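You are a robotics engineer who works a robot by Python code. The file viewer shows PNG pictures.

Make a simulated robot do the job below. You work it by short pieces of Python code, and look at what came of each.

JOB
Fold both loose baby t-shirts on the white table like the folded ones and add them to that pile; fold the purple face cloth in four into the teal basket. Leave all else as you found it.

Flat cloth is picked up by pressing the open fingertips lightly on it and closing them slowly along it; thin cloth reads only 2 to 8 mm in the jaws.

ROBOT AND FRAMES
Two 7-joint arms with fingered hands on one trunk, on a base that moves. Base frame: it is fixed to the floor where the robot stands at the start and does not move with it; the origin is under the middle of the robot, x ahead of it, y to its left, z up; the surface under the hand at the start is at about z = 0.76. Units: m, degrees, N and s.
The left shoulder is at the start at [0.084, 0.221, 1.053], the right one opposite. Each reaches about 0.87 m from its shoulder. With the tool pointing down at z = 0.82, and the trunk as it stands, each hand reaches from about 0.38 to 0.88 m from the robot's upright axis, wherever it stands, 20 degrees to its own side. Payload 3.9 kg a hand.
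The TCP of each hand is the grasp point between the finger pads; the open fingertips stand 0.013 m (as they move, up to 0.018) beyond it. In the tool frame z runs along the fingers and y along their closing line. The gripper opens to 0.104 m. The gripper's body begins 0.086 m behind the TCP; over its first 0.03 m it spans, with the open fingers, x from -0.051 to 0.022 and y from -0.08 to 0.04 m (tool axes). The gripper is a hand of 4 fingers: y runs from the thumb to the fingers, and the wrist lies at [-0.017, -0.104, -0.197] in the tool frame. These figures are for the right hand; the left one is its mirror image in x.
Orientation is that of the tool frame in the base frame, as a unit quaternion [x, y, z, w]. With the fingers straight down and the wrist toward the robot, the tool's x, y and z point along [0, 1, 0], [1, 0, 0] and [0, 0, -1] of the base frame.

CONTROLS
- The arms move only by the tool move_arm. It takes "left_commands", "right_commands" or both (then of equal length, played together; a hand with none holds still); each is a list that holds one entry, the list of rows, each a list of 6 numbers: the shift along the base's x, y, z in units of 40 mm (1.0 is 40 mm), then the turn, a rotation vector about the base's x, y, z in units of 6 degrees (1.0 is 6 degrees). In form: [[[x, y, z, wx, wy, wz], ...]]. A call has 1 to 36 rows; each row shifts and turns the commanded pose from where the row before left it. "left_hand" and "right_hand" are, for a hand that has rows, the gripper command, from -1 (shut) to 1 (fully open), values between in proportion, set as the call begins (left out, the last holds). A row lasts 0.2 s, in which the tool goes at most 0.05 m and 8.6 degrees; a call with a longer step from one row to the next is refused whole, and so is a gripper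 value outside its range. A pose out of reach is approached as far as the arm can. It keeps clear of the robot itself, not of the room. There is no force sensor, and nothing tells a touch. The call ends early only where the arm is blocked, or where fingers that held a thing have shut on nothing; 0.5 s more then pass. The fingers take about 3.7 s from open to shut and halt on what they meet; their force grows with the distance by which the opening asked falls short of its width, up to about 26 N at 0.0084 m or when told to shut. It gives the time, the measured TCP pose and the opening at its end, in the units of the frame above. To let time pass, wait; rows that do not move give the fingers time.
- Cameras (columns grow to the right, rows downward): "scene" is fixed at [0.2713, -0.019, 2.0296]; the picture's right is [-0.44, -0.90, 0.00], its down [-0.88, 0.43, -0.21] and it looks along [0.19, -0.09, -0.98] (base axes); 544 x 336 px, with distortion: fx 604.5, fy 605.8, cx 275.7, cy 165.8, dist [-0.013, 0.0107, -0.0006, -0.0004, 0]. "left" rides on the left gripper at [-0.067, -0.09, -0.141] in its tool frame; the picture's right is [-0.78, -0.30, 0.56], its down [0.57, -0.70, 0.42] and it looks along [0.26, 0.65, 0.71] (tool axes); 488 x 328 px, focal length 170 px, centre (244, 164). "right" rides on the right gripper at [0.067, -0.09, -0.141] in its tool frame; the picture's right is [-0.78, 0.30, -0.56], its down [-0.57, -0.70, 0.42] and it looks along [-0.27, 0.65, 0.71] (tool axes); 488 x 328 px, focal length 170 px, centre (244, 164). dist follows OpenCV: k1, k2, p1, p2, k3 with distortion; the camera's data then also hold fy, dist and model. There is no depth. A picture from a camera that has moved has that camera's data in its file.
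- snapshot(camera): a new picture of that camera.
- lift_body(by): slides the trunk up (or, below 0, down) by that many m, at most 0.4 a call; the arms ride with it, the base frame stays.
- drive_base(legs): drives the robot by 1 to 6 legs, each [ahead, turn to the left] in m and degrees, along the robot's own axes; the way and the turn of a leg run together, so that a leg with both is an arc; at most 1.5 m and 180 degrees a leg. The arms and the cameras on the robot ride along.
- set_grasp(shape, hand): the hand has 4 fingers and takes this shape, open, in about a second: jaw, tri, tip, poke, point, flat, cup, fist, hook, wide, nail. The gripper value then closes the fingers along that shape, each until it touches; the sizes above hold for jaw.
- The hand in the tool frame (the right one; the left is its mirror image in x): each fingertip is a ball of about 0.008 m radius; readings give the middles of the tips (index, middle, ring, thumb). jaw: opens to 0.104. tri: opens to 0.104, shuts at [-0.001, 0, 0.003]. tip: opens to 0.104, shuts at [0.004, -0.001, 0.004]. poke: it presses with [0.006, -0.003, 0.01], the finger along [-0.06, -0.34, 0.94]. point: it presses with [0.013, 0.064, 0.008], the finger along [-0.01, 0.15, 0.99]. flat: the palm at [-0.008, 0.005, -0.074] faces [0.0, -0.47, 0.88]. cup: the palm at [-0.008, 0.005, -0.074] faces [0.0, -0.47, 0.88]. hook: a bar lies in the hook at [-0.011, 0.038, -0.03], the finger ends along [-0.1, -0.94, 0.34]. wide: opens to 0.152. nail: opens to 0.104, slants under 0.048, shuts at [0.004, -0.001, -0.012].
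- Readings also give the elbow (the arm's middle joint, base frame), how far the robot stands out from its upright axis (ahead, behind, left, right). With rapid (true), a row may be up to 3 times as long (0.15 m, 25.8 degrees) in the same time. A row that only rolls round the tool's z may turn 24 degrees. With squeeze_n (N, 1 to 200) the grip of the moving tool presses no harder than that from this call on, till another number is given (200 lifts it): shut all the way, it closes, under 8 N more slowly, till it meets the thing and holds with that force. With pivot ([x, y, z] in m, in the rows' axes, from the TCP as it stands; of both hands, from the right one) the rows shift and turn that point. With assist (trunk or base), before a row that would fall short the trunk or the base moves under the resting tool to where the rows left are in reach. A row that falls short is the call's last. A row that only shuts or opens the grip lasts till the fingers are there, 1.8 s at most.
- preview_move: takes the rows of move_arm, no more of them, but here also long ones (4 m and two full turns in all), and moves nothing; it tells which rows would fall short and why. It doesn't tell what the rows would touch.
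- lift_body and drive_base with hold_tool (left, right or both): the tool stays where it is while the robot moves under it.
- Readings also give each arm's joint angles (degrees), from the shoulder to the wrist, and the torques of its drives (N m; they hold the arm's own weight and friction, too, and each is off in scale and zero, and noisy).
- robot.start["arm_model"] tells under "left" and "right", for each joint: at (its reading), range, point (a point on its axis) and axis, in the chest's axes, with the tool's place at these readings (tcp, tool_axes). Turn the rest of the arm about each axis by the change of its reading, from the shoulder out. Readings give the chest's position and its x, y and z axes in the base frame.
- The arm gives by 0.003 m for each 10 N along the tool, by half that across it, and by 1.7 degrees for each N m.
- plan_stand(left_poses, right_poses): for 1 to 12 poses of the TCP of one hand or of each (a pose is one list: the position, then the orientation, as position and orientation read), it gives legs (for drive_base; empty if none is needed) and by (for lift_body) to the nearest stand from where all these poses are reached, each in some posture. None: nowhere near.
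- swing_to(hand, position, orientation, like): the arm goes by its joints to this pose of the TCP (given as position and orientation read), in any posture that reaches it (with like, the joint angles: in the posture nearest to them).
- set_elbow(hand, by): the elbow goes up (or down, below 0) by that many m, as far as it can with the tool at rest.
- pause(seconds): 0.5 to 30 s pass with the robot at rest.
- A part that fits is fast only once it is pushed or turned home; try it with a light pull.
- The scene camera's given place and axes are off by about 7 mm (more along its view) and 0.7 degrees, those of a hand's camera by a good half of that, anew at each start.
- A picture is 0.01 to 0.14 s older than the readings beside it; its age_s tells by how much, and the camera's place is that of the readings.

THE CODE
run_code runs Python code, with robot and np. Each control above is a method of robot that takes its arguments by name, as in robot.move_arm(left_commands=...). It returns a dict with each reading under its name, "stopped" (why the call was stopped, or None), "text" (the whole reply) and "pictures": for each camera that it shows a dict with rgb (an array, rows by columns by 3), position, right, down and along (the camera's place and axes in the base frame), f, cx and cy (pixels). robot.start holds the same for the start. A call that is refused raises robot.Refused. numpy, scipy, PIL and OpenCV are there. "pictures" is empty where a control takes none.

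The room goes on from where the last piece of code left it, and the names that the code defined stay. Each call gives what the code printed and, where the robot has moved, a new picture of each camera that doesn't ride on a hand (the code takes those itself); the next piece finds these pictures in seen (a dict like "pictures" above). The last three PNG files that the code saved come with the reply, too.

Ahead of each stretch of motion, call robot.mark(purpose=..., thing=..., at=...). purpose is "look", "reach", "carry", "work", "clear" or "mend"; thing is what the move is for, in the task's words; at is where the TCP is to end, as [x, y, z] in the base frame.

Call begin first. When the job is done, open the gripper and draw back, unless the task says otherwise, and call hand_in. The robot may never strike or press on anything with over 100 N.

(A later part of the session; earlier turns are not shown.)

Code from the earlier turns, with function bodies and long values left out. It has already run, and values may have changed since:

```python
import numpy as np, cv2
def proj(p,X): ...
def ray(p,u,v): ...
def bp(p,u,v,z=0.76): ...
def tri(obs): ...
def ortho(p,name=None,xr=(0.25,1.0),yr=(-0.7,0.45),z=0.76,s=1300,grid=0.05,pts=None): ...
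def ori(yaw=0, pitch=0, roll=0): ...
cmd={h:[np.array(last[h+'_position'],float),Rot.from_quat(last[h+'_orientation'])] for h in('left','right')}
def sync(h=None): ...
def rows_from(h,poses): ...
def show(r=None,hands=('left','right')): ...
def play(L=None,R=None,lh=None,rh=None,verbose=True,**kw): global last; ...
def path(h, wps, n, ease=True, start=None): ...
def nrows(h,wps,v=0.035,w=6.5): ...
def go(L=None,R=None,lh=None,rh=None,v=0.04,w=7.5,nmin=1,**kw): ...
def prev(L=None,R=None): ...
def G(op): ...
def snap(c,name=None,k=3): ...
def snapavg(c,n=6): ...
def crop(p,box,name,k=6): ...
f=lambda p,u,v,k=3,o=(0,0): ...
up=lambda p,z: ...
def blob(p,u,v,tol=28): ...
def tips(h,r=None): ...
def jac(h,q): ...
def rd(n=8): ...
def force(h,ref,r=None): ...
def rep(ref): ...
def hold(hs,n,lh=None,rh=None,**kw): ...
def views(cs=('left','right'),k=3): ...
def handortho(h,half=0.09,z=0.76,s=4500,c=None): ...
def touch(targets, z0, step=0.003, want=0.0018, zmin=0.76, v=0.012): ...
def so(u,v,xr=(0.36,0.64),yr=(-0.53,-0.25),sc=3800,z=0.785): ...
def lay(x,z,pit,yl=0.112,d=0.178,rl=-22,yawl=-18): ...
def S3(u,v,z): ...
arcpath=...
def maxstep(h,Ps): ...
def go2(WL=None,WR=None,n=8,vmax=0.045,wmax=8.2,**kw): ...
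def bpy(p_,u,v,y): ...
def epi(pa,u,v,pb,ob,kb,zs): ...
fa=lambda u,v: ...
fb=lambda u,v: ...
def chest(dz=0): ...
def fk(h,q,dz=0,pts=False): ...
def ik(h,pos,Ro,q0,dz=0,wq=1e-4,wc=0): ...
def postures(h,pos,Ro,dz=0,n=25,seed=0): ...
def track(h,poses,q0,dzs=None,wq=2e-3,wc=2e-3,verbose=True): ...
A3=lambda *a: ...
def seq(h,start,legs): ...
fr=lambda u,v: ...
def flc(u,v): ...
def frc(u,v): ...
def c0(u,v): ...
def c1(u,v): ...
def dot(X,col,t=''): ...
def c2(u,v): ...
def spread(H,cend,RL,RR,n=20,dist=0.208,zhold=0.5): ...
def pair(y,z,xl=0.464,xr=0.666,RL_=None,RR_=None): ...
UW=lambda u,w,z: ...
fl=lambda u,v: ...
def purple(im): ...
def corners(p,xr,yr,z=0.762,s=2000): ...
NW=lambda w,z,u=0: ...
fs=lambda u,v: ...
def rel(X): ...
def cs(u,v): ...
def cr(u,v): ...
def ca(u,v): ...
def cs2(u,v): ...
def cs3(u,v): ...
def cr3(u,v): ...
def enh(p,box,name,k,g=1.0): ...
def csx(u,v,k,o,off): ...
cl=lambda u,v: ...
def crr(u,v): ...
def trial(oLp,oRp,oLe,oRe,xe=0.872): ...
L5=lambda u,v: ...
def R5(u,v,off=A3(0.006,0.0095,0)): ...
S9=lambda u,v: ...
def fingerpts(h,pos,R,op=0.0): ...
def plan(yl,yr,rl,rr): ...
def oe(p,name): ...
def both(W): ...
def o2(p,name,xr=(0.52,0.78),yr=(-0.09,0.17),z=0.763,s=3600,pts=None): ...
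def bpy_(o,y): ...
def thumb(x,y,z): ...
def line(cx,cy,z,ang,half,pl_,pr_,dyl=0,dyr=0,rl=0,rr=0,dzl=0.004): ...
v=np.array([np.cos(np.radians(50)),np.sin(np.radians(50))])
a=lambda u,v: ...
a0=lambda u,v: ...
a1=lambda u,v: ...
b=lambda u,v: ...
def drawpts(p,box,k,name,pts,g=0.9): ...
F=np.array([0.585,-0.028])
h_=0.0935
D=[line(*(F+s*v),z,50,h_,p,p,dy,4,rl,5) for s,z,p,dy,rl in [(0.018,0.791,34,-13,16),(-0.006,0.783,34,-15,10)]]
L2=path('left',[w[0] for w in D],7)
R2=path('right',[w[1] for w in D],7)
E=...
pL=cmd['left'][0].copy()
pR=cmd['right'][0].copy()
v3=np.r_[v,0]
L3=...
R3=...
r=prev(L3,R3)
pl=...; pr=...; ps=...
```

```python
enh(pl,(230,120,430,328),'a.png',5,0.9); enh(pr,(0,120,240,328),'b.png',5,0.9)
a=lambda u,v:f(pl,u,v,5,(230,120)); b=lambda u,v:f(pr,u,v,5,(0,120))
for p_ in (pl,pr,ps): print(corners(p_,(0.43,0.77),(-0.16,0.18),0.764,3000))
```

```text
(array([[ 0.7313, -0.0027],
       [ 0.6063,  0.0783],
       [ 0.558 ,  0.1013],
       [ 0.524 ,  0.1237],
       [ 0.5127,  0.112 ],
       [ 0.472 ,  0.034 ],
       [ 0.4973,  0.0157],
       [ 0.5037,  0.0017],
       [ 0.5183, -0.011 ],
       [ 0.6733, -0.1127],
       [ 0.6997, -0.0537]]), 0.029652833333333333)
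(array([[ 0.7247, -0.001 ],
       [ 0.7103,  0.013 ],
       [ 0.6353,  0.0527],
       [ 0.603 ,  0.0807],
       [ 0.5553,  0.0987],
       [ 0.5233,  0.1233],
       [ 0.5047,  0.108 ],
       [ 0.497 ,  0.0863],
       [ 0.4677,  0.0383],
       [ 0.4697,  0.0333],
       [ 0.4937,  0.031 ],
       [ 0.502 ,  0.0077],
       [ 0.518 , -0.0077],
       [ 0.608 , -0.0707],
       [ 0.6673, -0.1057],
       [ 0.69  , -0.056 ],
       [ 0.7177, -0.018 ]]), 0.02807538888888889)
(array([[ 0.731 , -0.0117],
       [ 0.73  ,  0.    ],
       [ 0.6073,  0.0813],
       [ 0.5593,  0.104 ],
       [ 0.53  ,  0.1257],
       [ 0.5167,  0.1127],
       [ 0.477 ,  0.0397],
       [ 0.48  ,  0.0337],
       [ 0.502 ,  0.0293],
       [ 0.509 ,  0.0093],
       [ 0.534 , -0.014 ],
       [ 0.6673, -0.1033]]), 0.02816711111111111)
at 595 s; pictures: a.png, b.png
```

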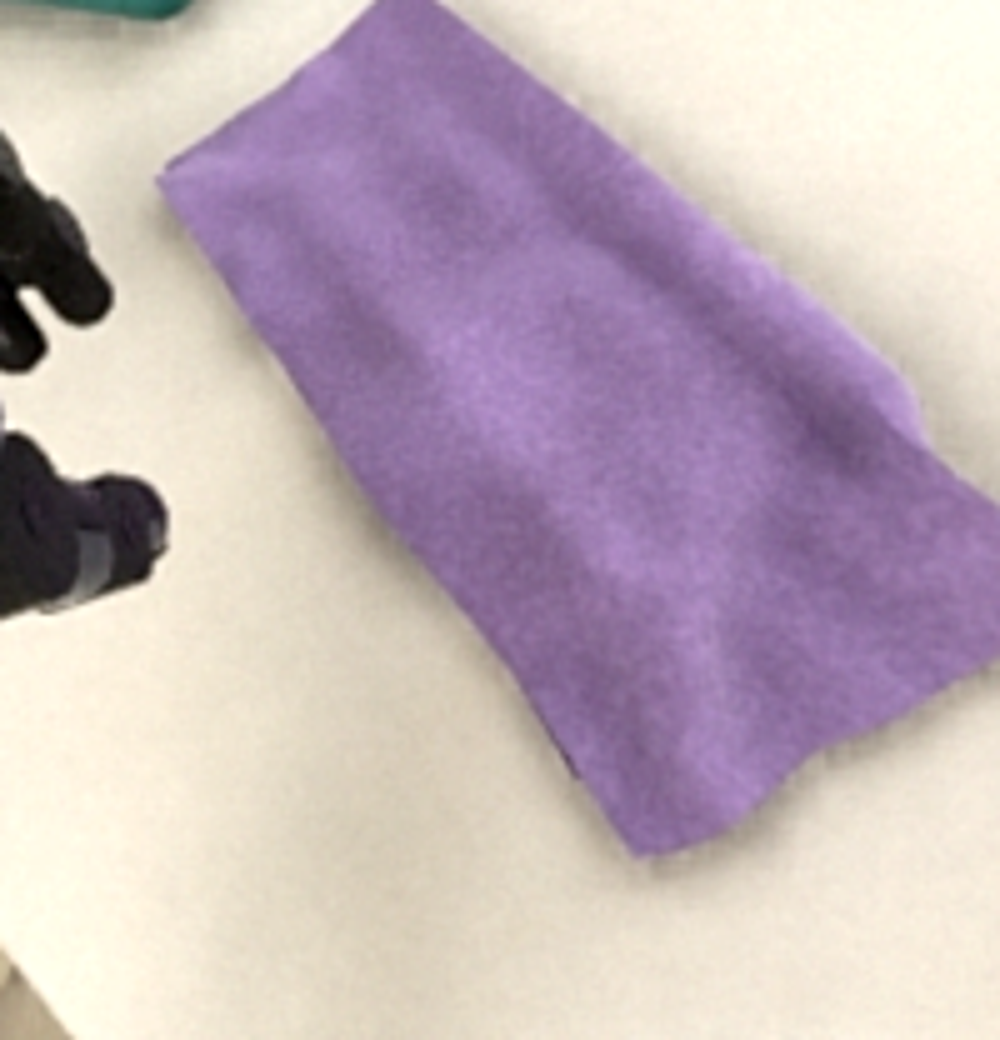

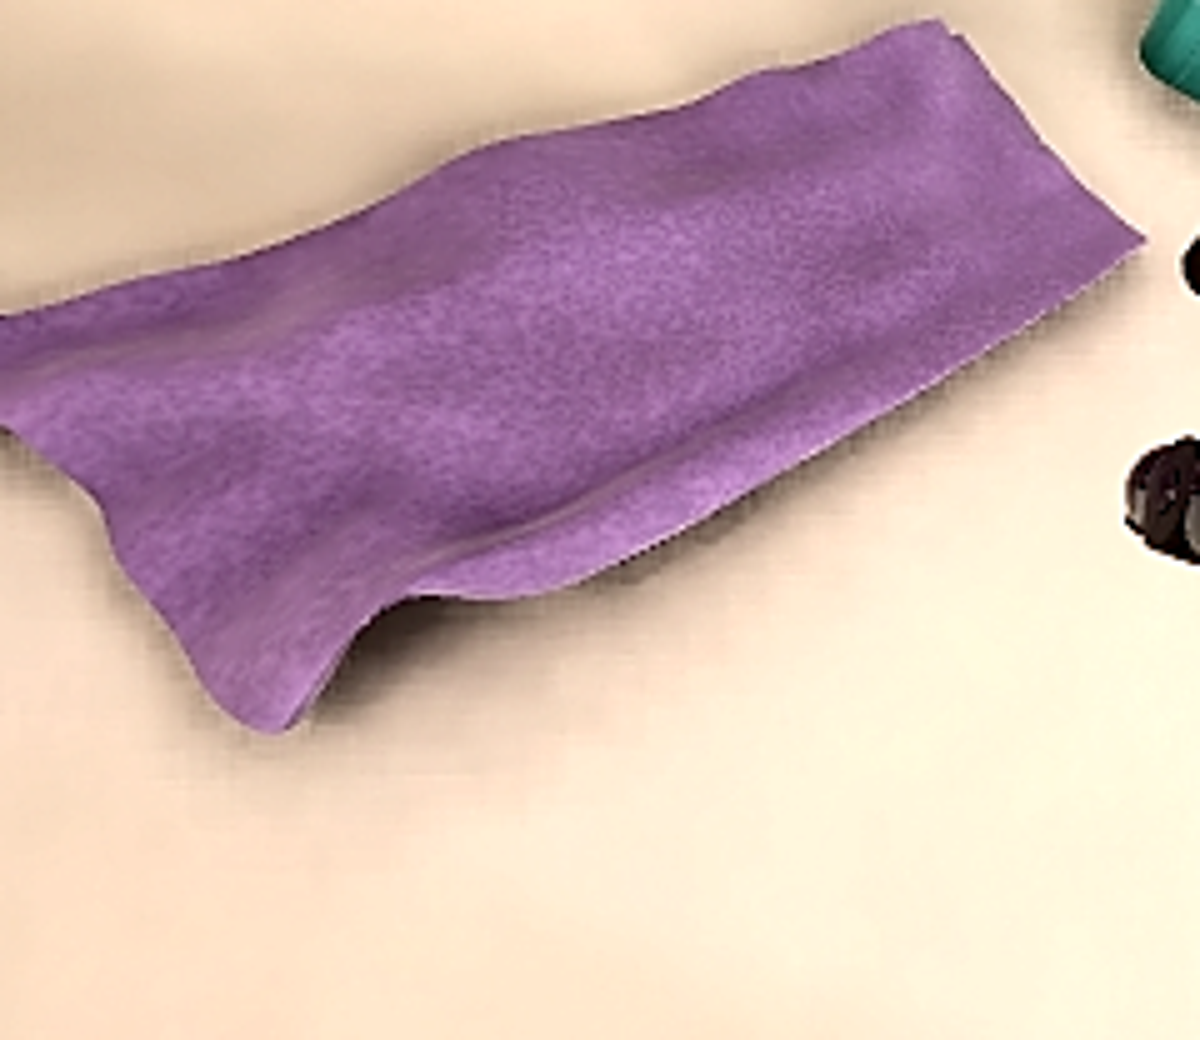

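```python
v2=np.array([0.53,0.848,0]); u2=np.array([0.848,-0.53,0])
pR=A3(0.5644,-0.040,0.7692)+0.016*v2+0.0005*u2; oR=ori(-25,1,3)
R=path('right',[(pR+[-0.004,-0.012,0.06],ori(-21,1,4)),(pR+[0,0,0.022],oR)],8)
L=path('left',[(A3(0.655,0.10,0.85),ori(-42,1,-10))],8)
R2=path('right',[(pR,oR)],3,start=R[-1])
r=prev(L+[L[-1]]*3,R+R2)
if 'every row is in reach' in r['text']:
    robot.mark(purpose='reach',thing='purple face cloth',at=list(pR))
    play(L,R,G(0.036),G(0.036))
    pr=snapavg('right',4); pl=snapavg('left',4)
    o2(pr,'a.png',xr=(0.43,0.77),yr=(-0.16,0.18),s=2800,z=0.764,pts=tips('right'))
    print(corners(pr,(0.43,0.77),(-0.16,0.18),0.764,3000)[0].tolist())
```

```text
every row is in reach
left fingertips at the last pose, as now bent (base frame): [[0.667, 0.076, 0.847], [0.681, 0.091, 0.843], [0.695, 0.107, 0.844], [0.636, 0.117, 0.846]]
right fingertips at the last pose, as now bent (base frame): [[0.599, -0.03, 0.767], [0.589, -0.047, 0.766], [0.581, -0.067, 0.768], [0.549, -0.016, 0.767]]
t 597.0 stopped None
  left [0.6553 0.0997 0.8492] err mm [ 0.3 -0.3 -0.8] deg [ 0.3 -0.  -0. ] open 0.0351 q [109.1, 77.2, -111.0, 109.5, 115.5, -31.9, 7.2] tq [15.14, 2.34, 7.46, -3.85, -0.79, 0.78, -0.05] elb [0.332, 0.3959, 1.1489]
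  right [ 0.5721 -0.0274  0.7933] err mm [-1.2 -0.7  2.1] deg [-0.   0.5  0. ] open 0.0347 q [64.9, 32.5, -68.4, 115.1, 35.3, -105.0, 105.7] tq [15.47, 2.68, 12.76, 3.01, -2.02, 0.03, -0.01] elb [0.367, -0.338, 0.9289]
[[0.7267, -0.0027], [0.6013, 0.079], [0.5527, 0.1007], [0.52, 0.1243], [0.5073, 0.1107], [0.4973, 0.0853], [0.4843, 0.0673], [0.4763, 0.0247], [0.492, 0.0153], [0.501, -0.002], [0.54, -0.0293], [0.5497, -0.0193], [0.5627, -0.0227], [0.5693, -0.034], [0.566, -0.0417], [0.569, -0.0483], [0.596, -0.067], [0.605, -0.0573], [0.625, -0.068], [0.6097, -0.0477], [0.6117, -0.0403], [0.6193, -0.038], [0.6807, -0.078]]
at 597 s; pictures: scene, a.png
```

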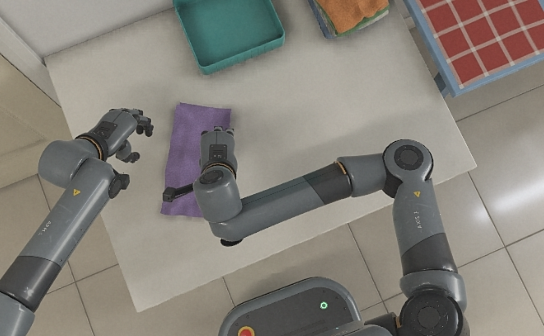

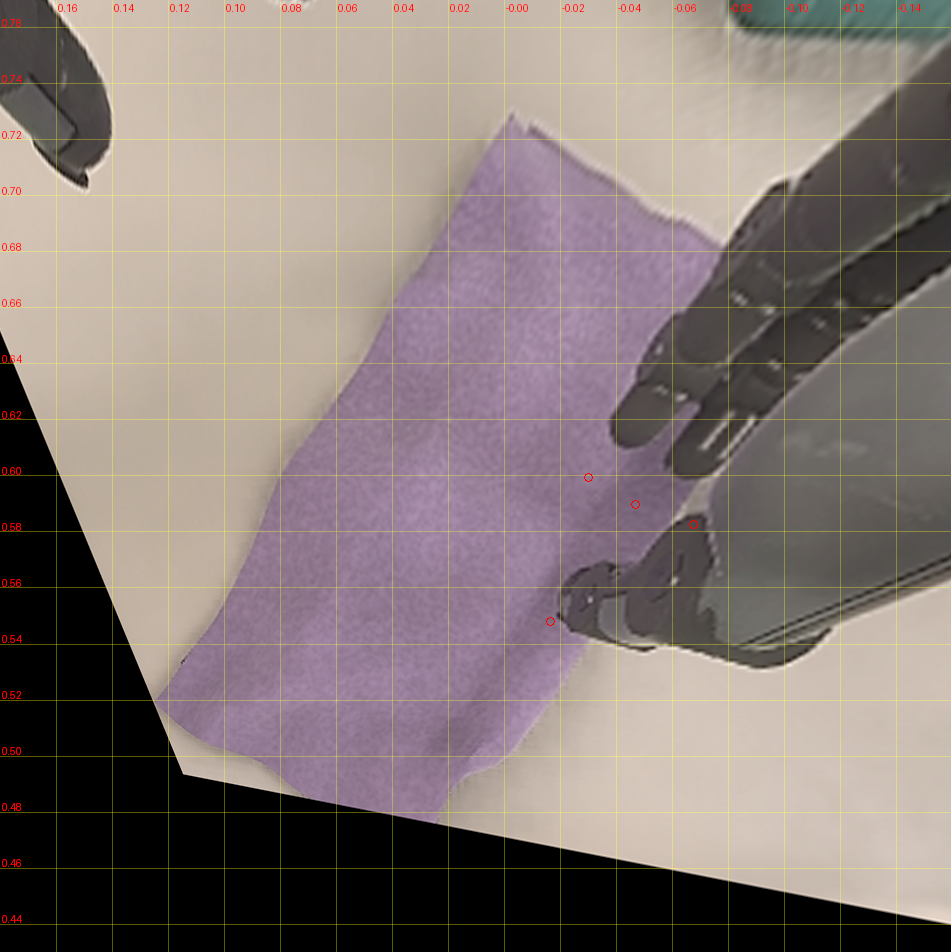

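```python
pR[2]=0.7688
play(R=path('right',[(pR,oR)],3))
print(np.round(tips('right'),4))
hold('r',2,rh=-1)
pL=A3(0.629,0.0595,0.7725)-0.018*v2; oL=ori(-40,1,-5)
oR2=ori(-21,6,22)
R=path('right',[(pR+[0,0,0.012],ori(-24,2,8)),(pR+[0,0,0.02],oR2)],9)
L=path('left',[(A3(0.64,0.075,0.835),ori(-41,1,-8)),(pL+[0,0,0.038],oL)],9)
r=prev(L,R)
if 'every row is in reach' in r['text']:
    robot.mark(purpose='reach',thing='purple face cloth',at=list(pL))
    play(L,R)
    pr=snapavg('right',4); pl=snapavg('left',4)
    o2(pl,'a.png',xr=(0.43,0.77),yr=(-0.16,0.18),s=2800,z=0.764,pts=tips('left'))
    print(corners(pl,(0.43,0.77),(-0.16,0.18),0.764,3000)[0].tolist())
    crop(pl,(0,0,488,328),'left.png',3);crop(pr,(0,0,488,328),'right.png',3)
```

```text
t 598.1 stopped None
  right [ 0.5722 -0.0272  0.7709] err mm [-1.1 -0.5  2.1] deg [-0.   0.5  0. ] open 0.0347 q [64.0, 32.6, -71.2, 114.2, 33.7, -102.5, 106.9] tq [15.33, 2.55, 12.17, 2.96, -2.01, 0.08, 0.0] elb [0.3641, -0.339, 0.9241]
[[ 0.5995 -0.0298  0.7677]
 [ 0.5901 -0.0467  0.7662]
 [ 0.5827 -0.0673  0.7686]
 [ 0.5481 -0.0163  0.7674]]
t 600.4 stopped None
  right [ 0.5727 -0.027   0.7726] err mm [-0.6 -0.3  3.8] deg [-0.   0.3  0. ] open 0.0 q [64.1, 32.6, -71.1, 114.2, 33.7, -102.6, 106.9] tq [14.23, 1.9, 10.77, 2.32, -1.22, -0.19, -0.01] elb [0.3641, -0.339, 0.9241]
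every row is in reach
left fingertips at the last pose, as now bent (base frame): [[0.634, 0.02, 0.807], [0.646, 0.036, 0.805], [0.66, 0.052, 0.807], [0.6, 0.061, 0.806]]
right fingertips at the last pose, as now bent (base frame): [[0.581, -0.022, 0.789], [0.576, -0.038, 0.782], [0.562, -0.052, 0.78], [0.566, -0.023, 0.786]]
t 602.7 stopped None
  left [0.6194 0.0439 0.8093] err mm [-0.1 -0.3 -1.2] deg [0.  0.3 0. ] open 0.0351 q [112.9, 71.4, -122.3, 121.0, 76.8, -22.4, 47.3] tq [13.99, 3.04, 6.94, -3.46, -0.87, 0.68, -0.06] elb [0.3469, 0.3741, 1.1581]
  right [ 0.572  -0.0273  0.7902] err mm [-1.3 -0.6  1.4] deg [-0.1  0.5  0. ] open 0.0 q [54.9, 42.3, -69.2, 125.3, 19.0, -87.8, 113.8] tq [14.15, 2.69, 12.54, 4.21, -2.12, 0.34, -0.03] elb [0.3259, -0.3919, 0.9038]
[[0.7157, -0.0317], [0.712, -0.0253], [0.6853, -0.0157], [0.6547, 0.0043], [0.6513, 0.014], [0.655, 0.019], [0.6737, 0.022], [0.645, 0.0453], [0.6397, 0.0567], [0.615, 0.052], [0.6053, 0.0623], [0.607, 0.0753], [0.5357, 0.111], [0.5083, 0.0937], [0.474, 0.0187], [0.4753, 0.013], [0.5037, 0.0067], [0.519, -0.0127], [0.5657, -0.0363], [0.5697, -0.0203], [0.581, -0.015], [0.584, -0.0087], [0.5923, -0.0123], [0.5933, -0.02], [0.61, -0.011], [0.6043, -0.0173], [0.61, -0.0173], [0.6123, -0.0303], [0.624, -0.041], [0.6347, -0.0613], [0.6497, -0.074], [0.659, -0.095]]
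at 603 s; pictures: scene, a.png, left.png, right.png
```

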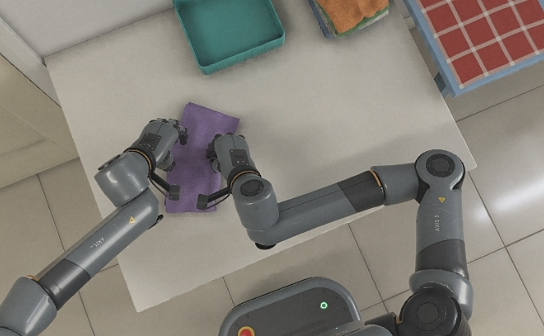

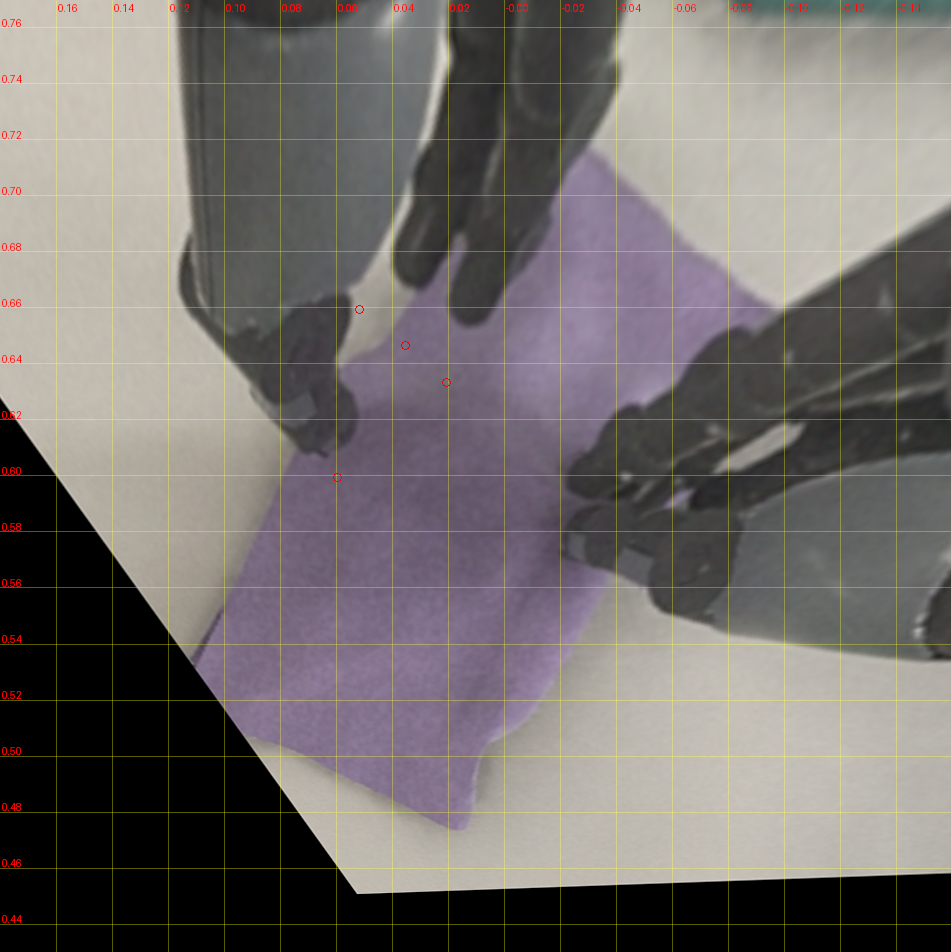

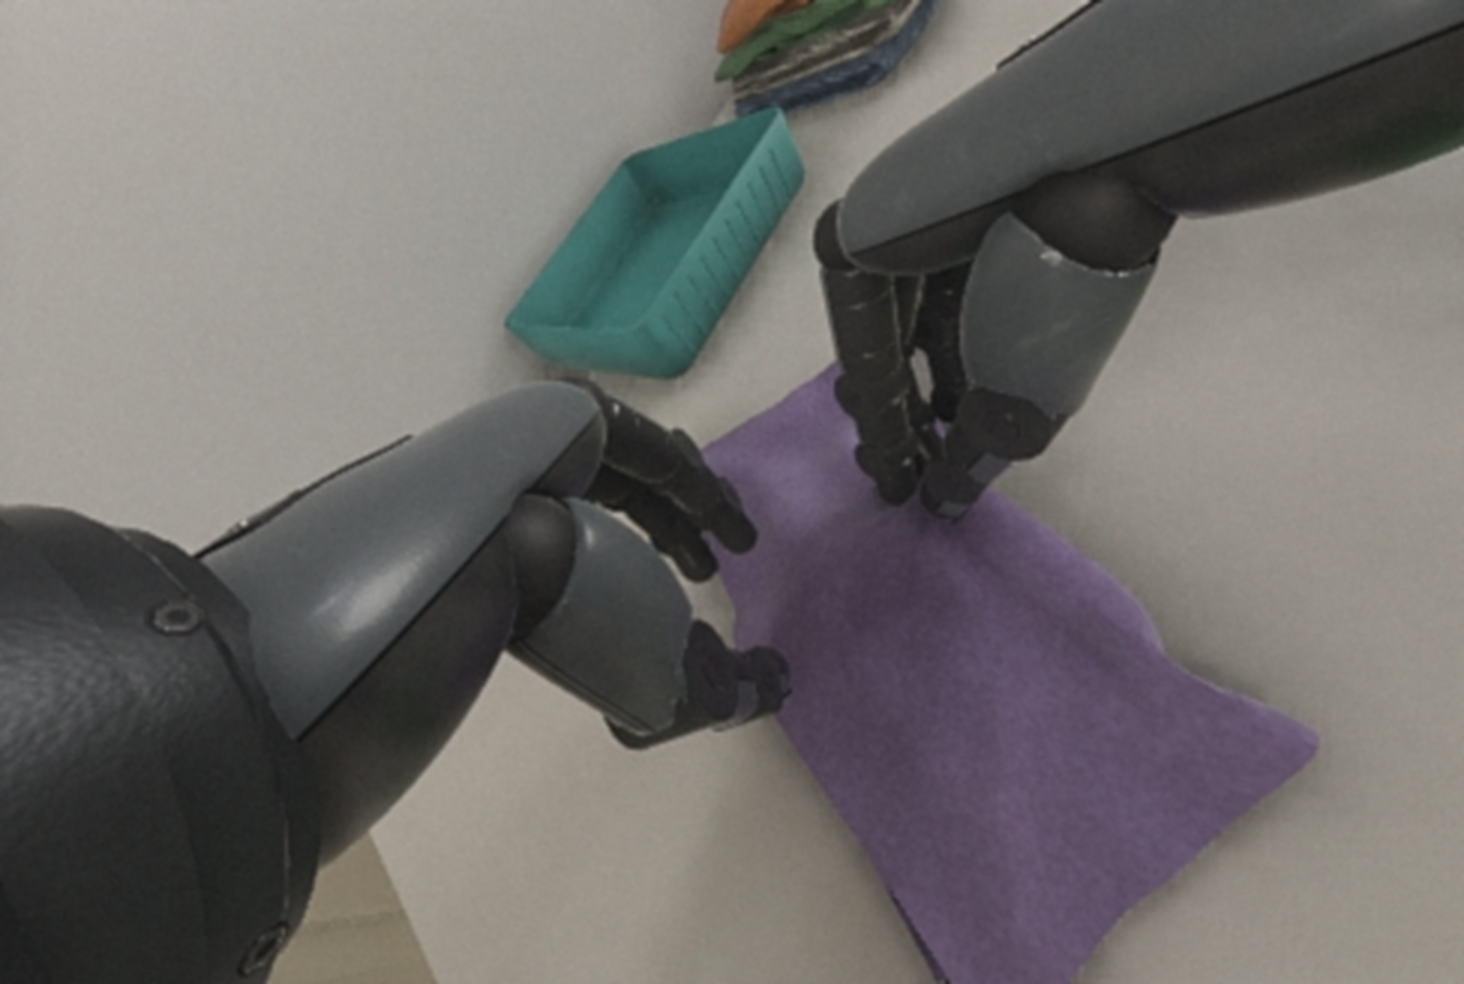

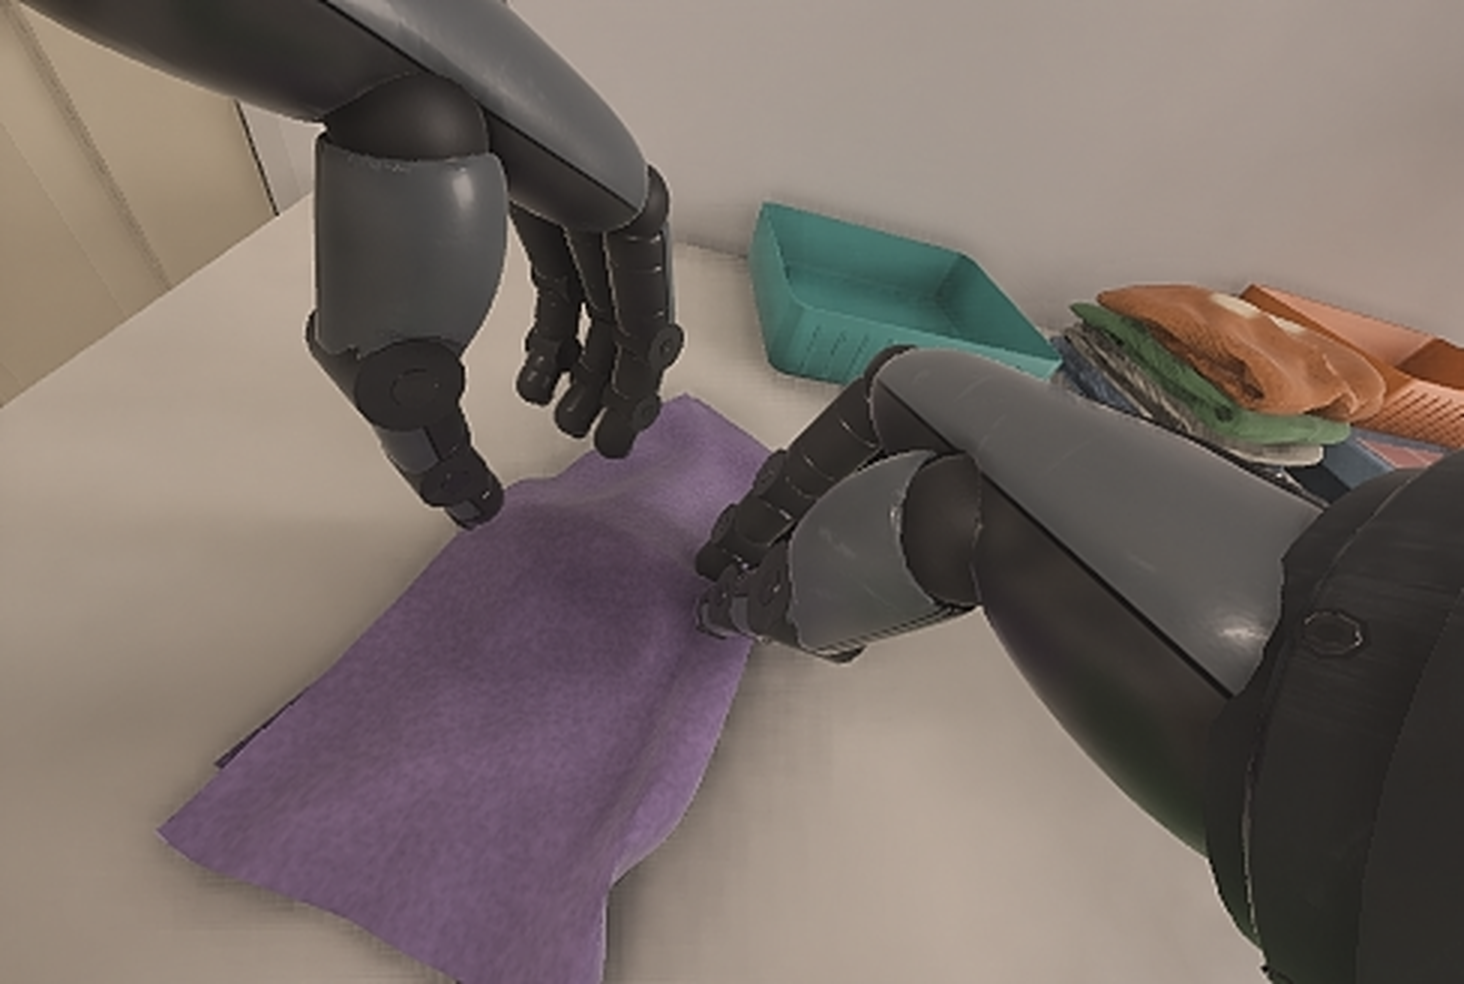

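```python
pL=pL-0.002*v2; pL[2]=0.7722; oL=ori(-39,2,-4)
play(L=path('left',[(pL+[0,0,0.012],oL),(pL,oL)],6))
print(np.round(tips('left'),4))
hold('l',2,lh=-1)
L=path('left',[(pL+[0,0,0.012],oL),(pL+[0,0,0.05],ori(-42,4,-8))],7)
R=path('right',[(pR+[0,0,0.026],oR2),(pR+[0,0,0.05],ori(-21,5,16))],7)
play(L,R); views()
```

```text
t 604.3 stopped None
  left [0.6191 0.0418 0.7764] err mm [ 0.7 -0.7  4.2] deg [ 0.1  0.  -0.2] open 0.036 q [104.6, 70.7, -120.0, 120.4, 58.9, -22.2, 59.6] tq [10.68, 1.06, 3.89, -2.09, -0.13, -0.02, -0.16] elb [0.3581, 0.379, 1.1308]
[[0.6337 0.0188 0.7739]
 [0.645  0.0343 0.7724]
 [0.6592 0.0502 0.7749]
 [0.599  0.0594 0.7722]]
t 606.6 stopped None
  left [0.6185 0.0411 0.7764] err mm [ 0.1 -1.4  4.2] deg [ 0.  -0.1 -0.2] open 0.0 q [104.3, 70.8, -119.8, 120.5, 58.4, -22.1, 60.0] tq [10.31, 1.95, 3.75, -2.46, -0.17, -0.36, -0.22] elb [0.3581, 0.379, 1.1299]
t 608.4 stopped None
  left [0.6182 0.0427 0.8218] err mm [-0.2  0.2 -0.4] deg [ 0.3  0.3 -0.1] open 0.0 q [114.4, 73.4, -122.7, 121.4, 83.9, -18.6, 40.2] tq [14.24, 2.48, 7.13, -3.77, -0.67, 0.66, -0.11] elb [0.3391, 0.3811, 1.1612]
  right [ 0.5723 -0.0276  0.8205] err mm [-1.  -0.9  1.7] deg [-0.1  0.4 -0.3] open 0.0 q [61.1, 40.4, -66.5, 124.5, 28.2, -95.4, 109.8] tq [14.85, 2.3, 12.31, 2.81, -2.13, 0.22, 0.0] elb [0.3458, -0.3773, 0.9271]
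at 608 s; pictures: scene, left.png, right.png
```

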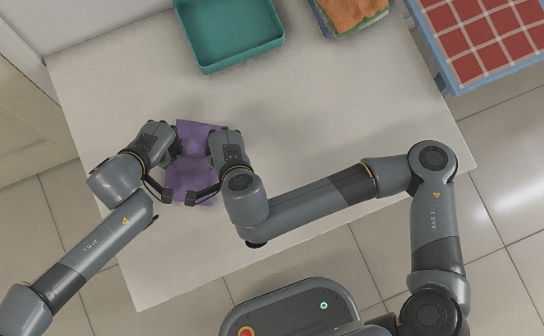

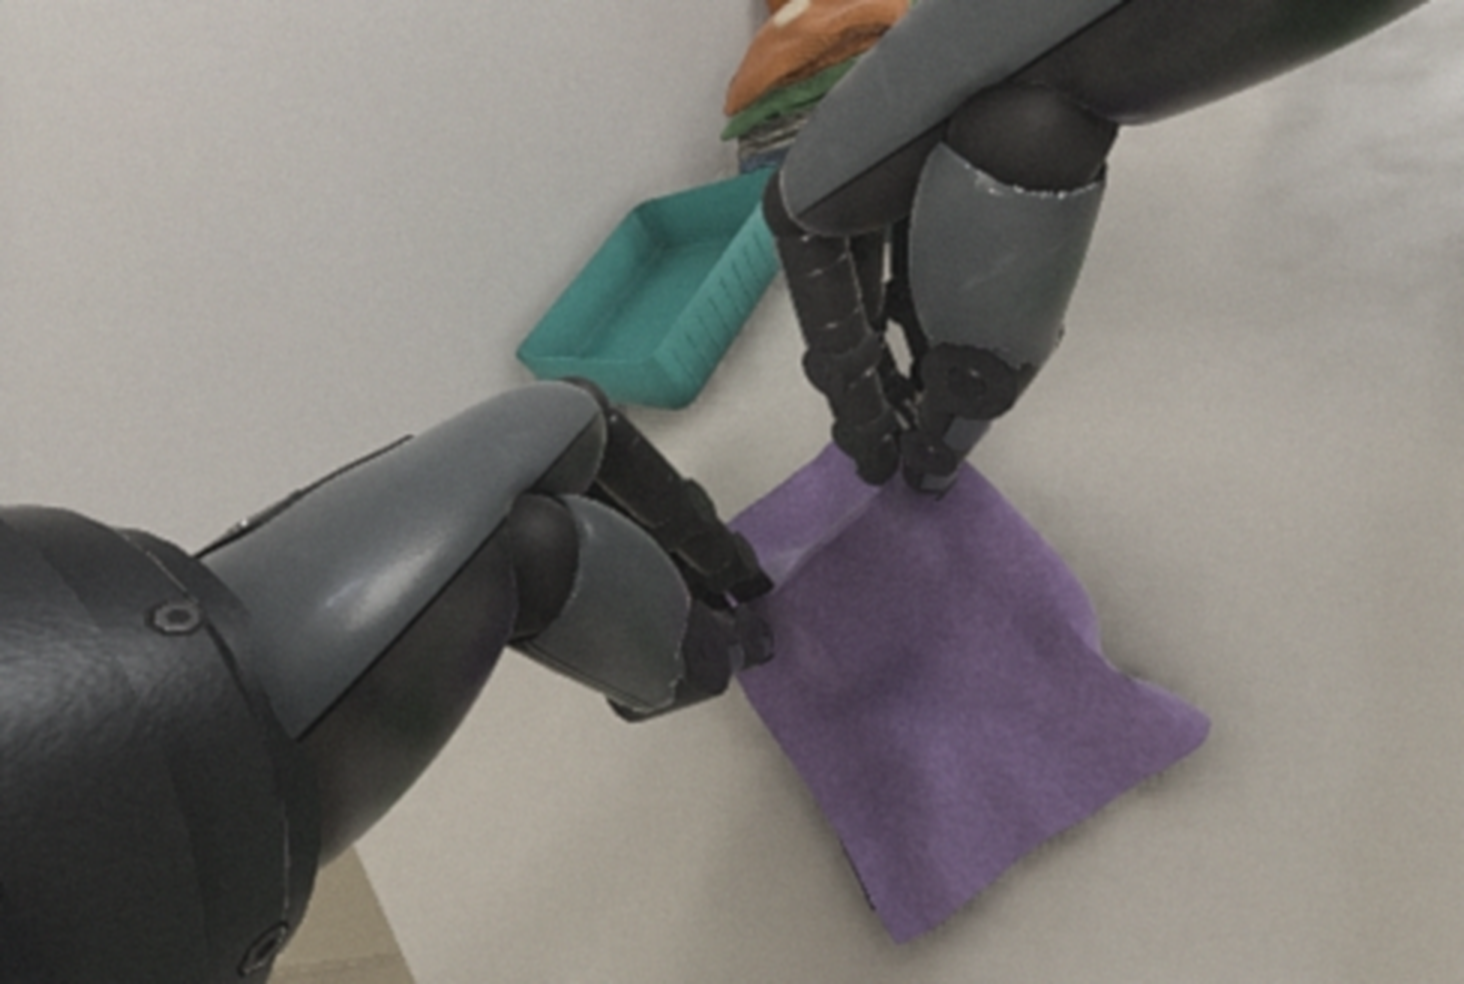

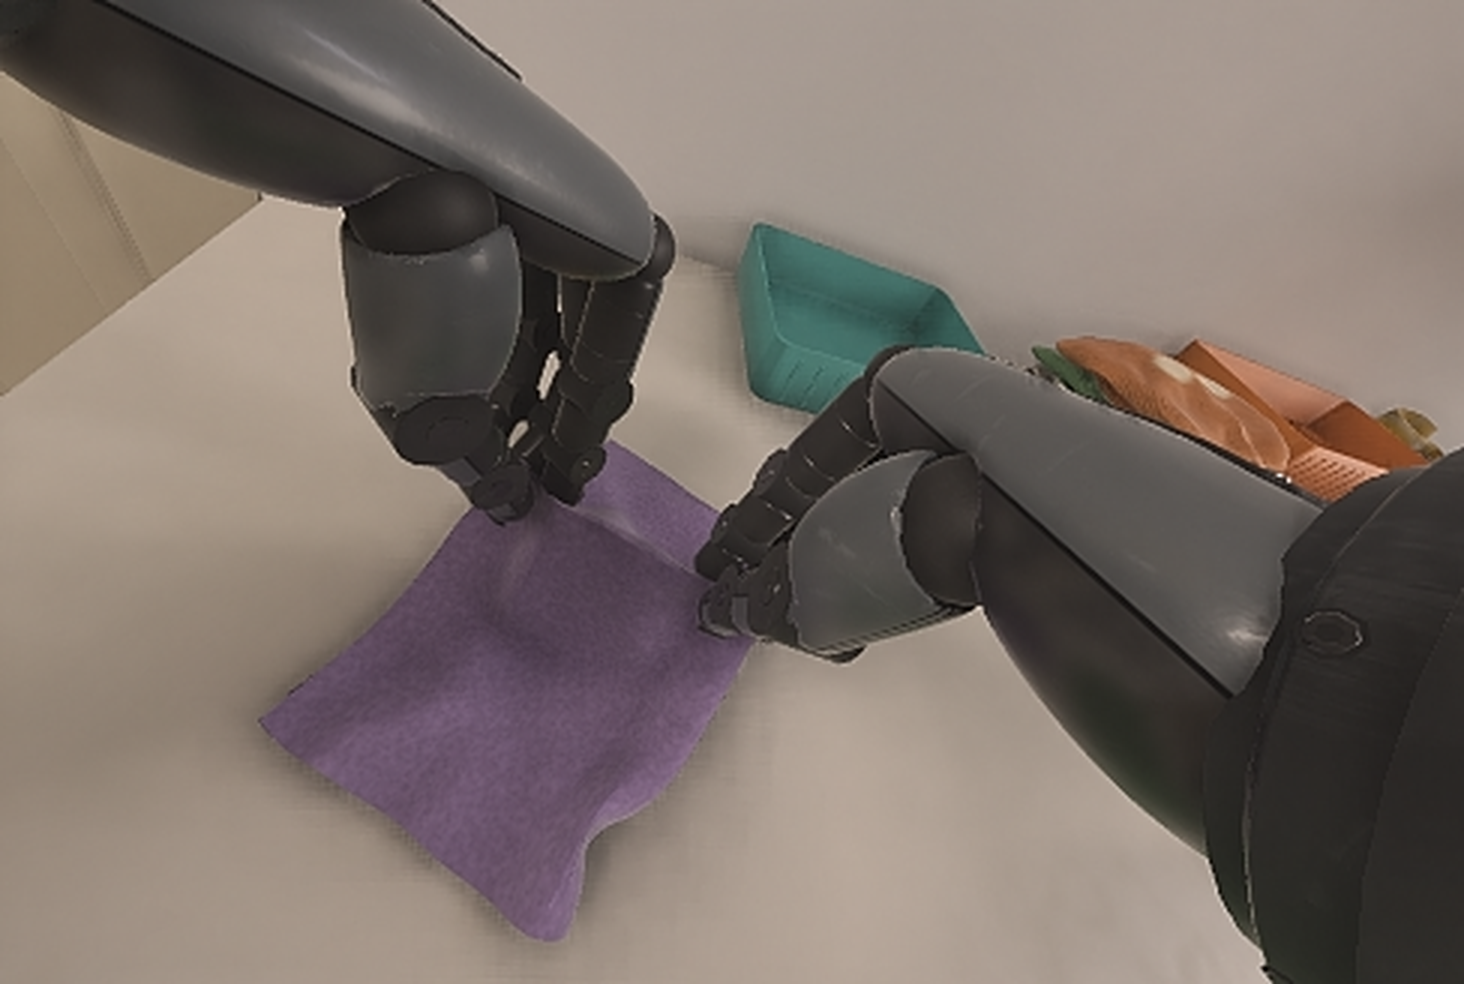

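```python
h_=0.0408
W=[line(0.598,0.004,0.865,-33,h_,4,4,-9,12,-10,14,0.002),line(0.615,-0.025,0.91,-28,h_,4,4,-10,11,-11,13,0.002),line(0.645,-0.10,0.92,-16,h_,4,4,-11,10,-12,12,0.002)]
L=arcpath('left',[w[0] for w in W],15);R=arcpath('right',[w[1] for w in W],15)
def bl(x,z,p,y=-0.186,ang=-3): return line(x,y,z,ang,h_,p+2,p,-12,9,-13,11,0.002)
B=[bl(0.685,0.91,5,-0.165,-7),bl(0.74,0.897,7),bl(0.787,0.86,10),bl(0.82,0.826,14),bl(0.848,0.802,17),bl(0.874,0.786,19)]
L2=path('left',[w[0] for w in B],21,start=L[-1]);R2=path('right',[w[1] for w in B],21,start=R[-1])
r=prev(L+L2,R+R2)
if 'every row is in reach' in r['text']:
    robot.mark(purpose='carry',thing='purple face cloth',at=list(B[-1][1][0]))
    play(L,R); views()
```

```text
every row is in reach
left fingertips at the last pose, as now bent (base frame): [[0.878, -0.153, 0.786], [0.883, -0.136, 0.783], [0.884, -0.118, 0.78], [0.865, -0.143, 0.78]]
right fingertips at the last pose, as now bent (base frame): [[0.877, -0.219, 0.786], [0.88, -0.237, 0.783], [0.874, -0.256, 0.781], [0.864, -0.228, 0.781]]
t 612.0 stopped None
  left [ 0.6566 -0.0609  0.9213] err mm [ 0.4 -0.1 -0.7] deg [ 0.3 -0.1 -0.1] open 0.0 q [126.5, 56.4, -119.4, 109.9, 89.9, -26.7, 65.9] tq [15.07, 4.85, 6.23, -5.7, -0.95, 0.46, -0.03] elb [0.3591, 0.2951, 1.2142]
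  right [ 0.6326 -0.1395  0.9218] err mm [-1.2 -0.3  1.8] deg [-0.1  0.3  0. ] open 0.0 q [61.1, 57.0, -45.3, 119.8, 52.4, -82.3, 74.2] tq [16.06, 5.35, 12.9, 0.95, -2.05, 0.38, 0.03] elb [0.309, -0.4421, 0.9779]
at 613 s; pictures: scene, left.png, right.png
```

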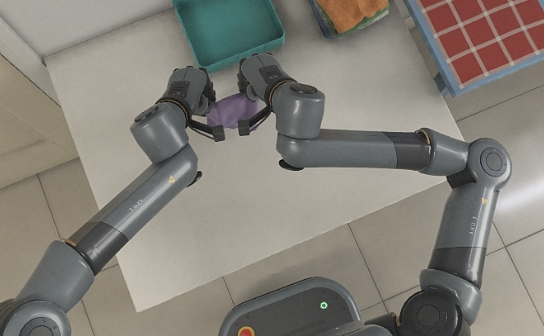

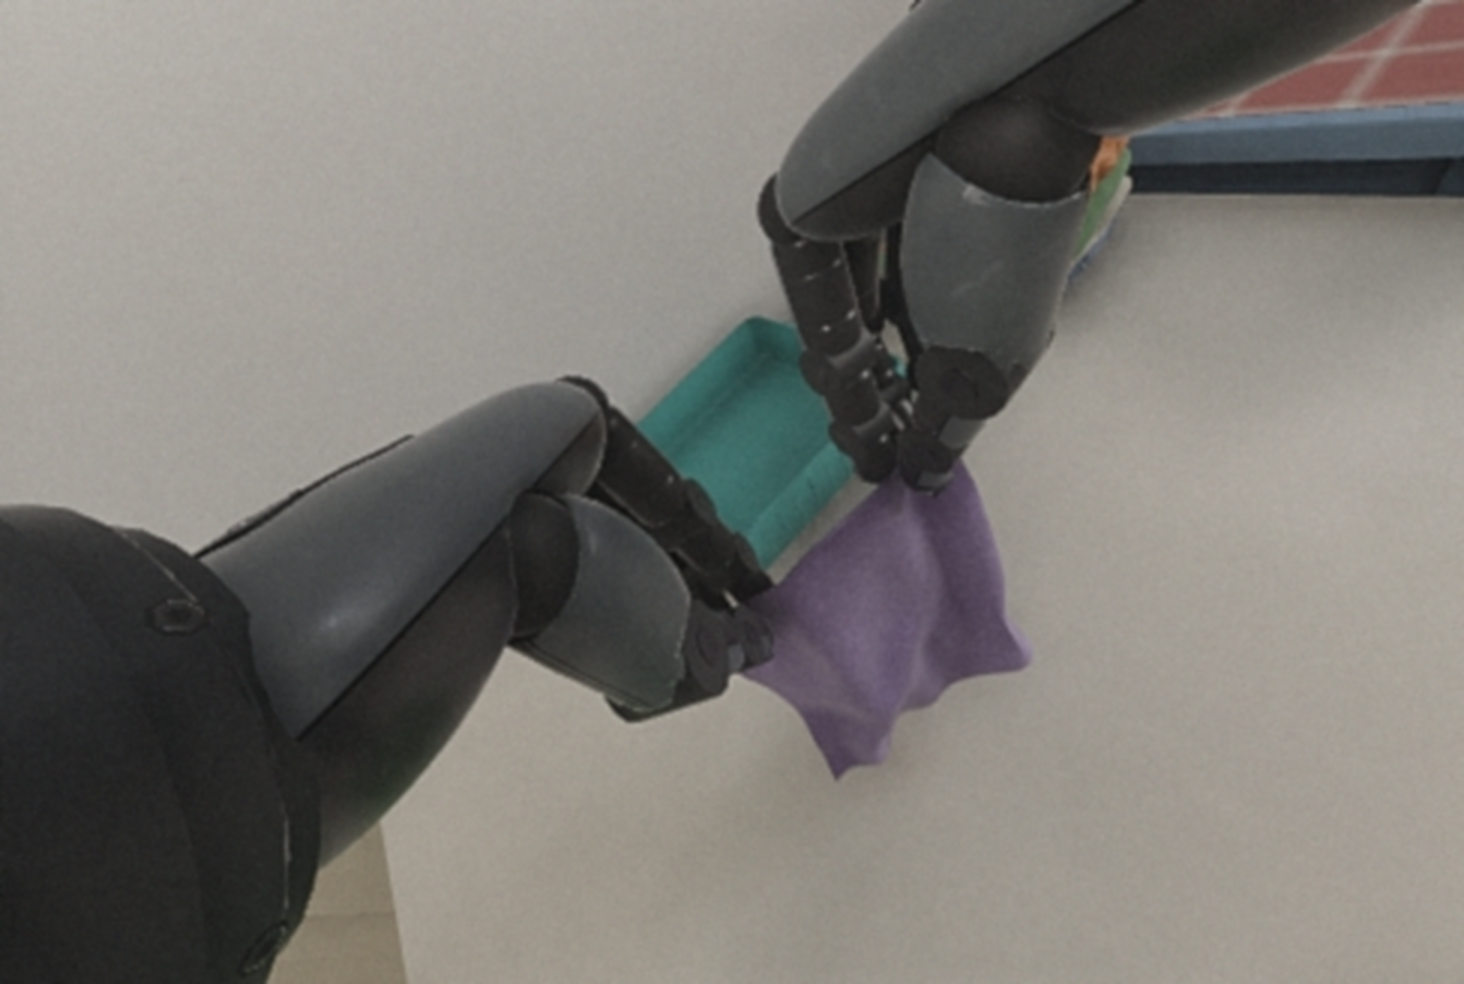

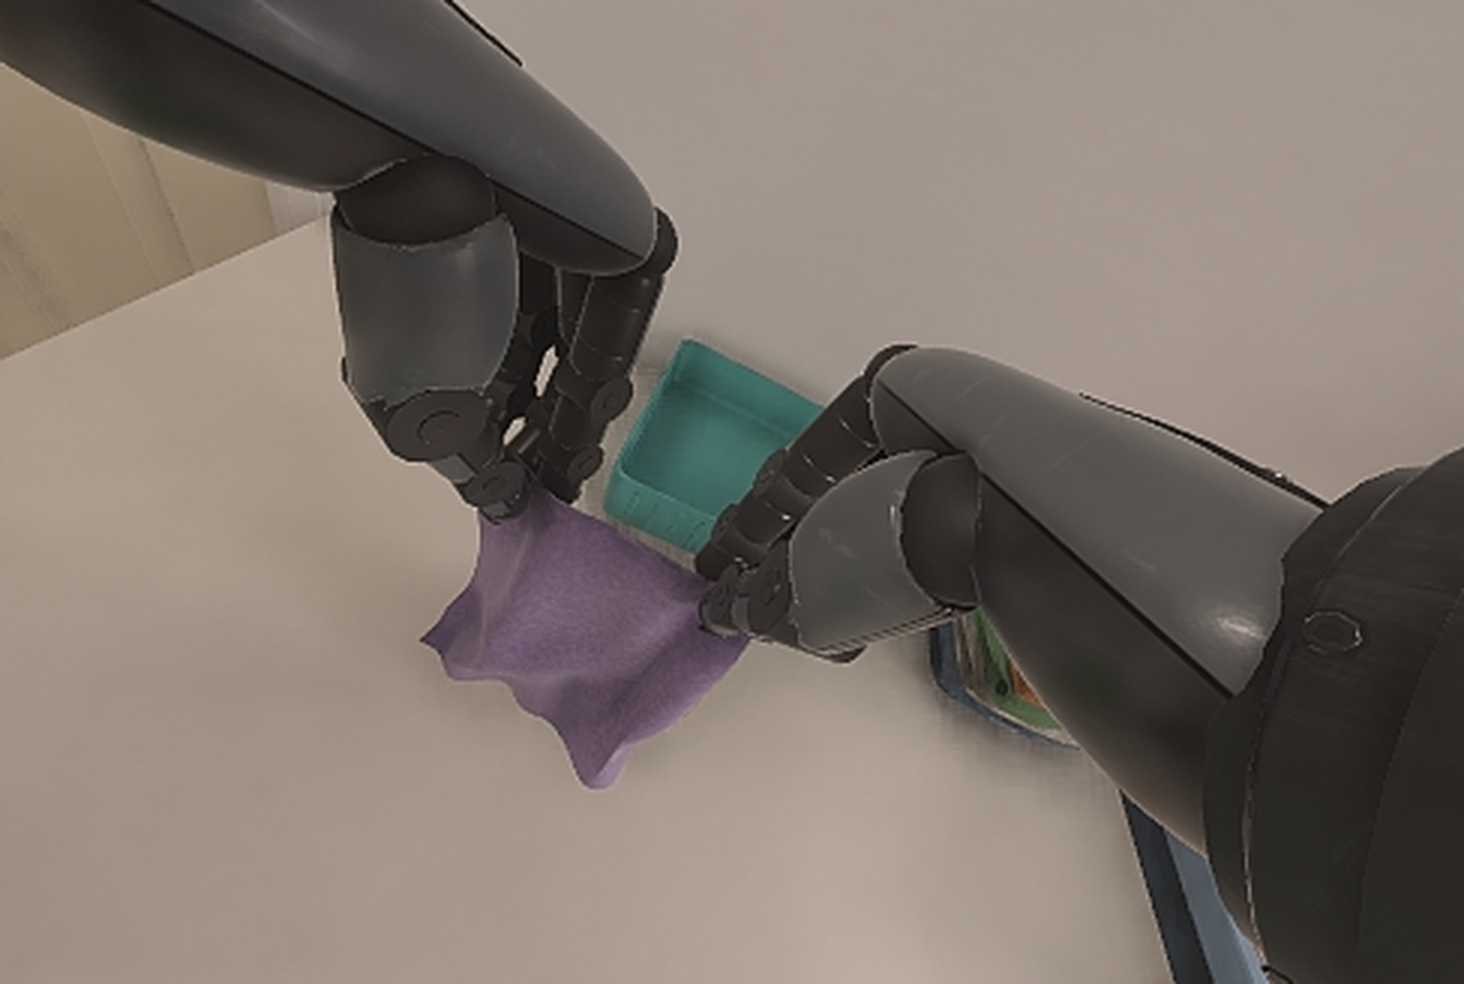

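```python
B=[bl(0.675,0.912,5,-0.165,-8),bl(0.738,0.897,7,-0.187),bl(0.787,0.862,10,-0.187)]
L2=arcpath('left',[w[0] for w in B],15);R2=arcpath('right',[w[1] for w in B],15)
r=prev(L2,R2)
if 'every row is in reach' in r['text']:
    play(L2,R2); views()
```

```text
every row is in reach
left fingertips at the last pose, as now bent (base frame): [[0.79, -0.154, 0.861], [0.795, -0.137, 0.858], [0.797, -0.119, 0.856], [0.777, -0.143, 0.858]]
right fingertips at the last pose, as now bent (base frame): [[0.79, -0.22, 0.861], [0.793, -0.238, 0.858], [0.787, -0.256, 0.857], [0.777, -0.229, 0.858]]
t 616.2 stopped None
  left [ 0.7894 -0.1464  0.862 ] err mm [ 0.3 -0.1 -2. ] deg [ 0.3  0.3 -0.4] open 0.0 q [111.5, 28.2, -119.7, 73.6, 73.2, -24.4, 89.8] tq [18.84, 9.44, 4.61, -6.25, -0.75, -0.06, -0.1] elb [0.4229, 0.175, 1.1331]
  right [ 0.7844 -0.2287  0.8635] err mm [-0.5 -1.   1.5] deg [-0.2  0.4 -0.3] open 0.0 q [61.9, 49.0, -47.3, 83.1, 57.7, -56.1, 38.4] tq [19.6, 7.89, 13.14, 2.12, -2.07, 0.92, -0.01] elb [0.3321, -0.4131, 0.9601]
at 616 s; pictures: scene, left.png, right.png
```

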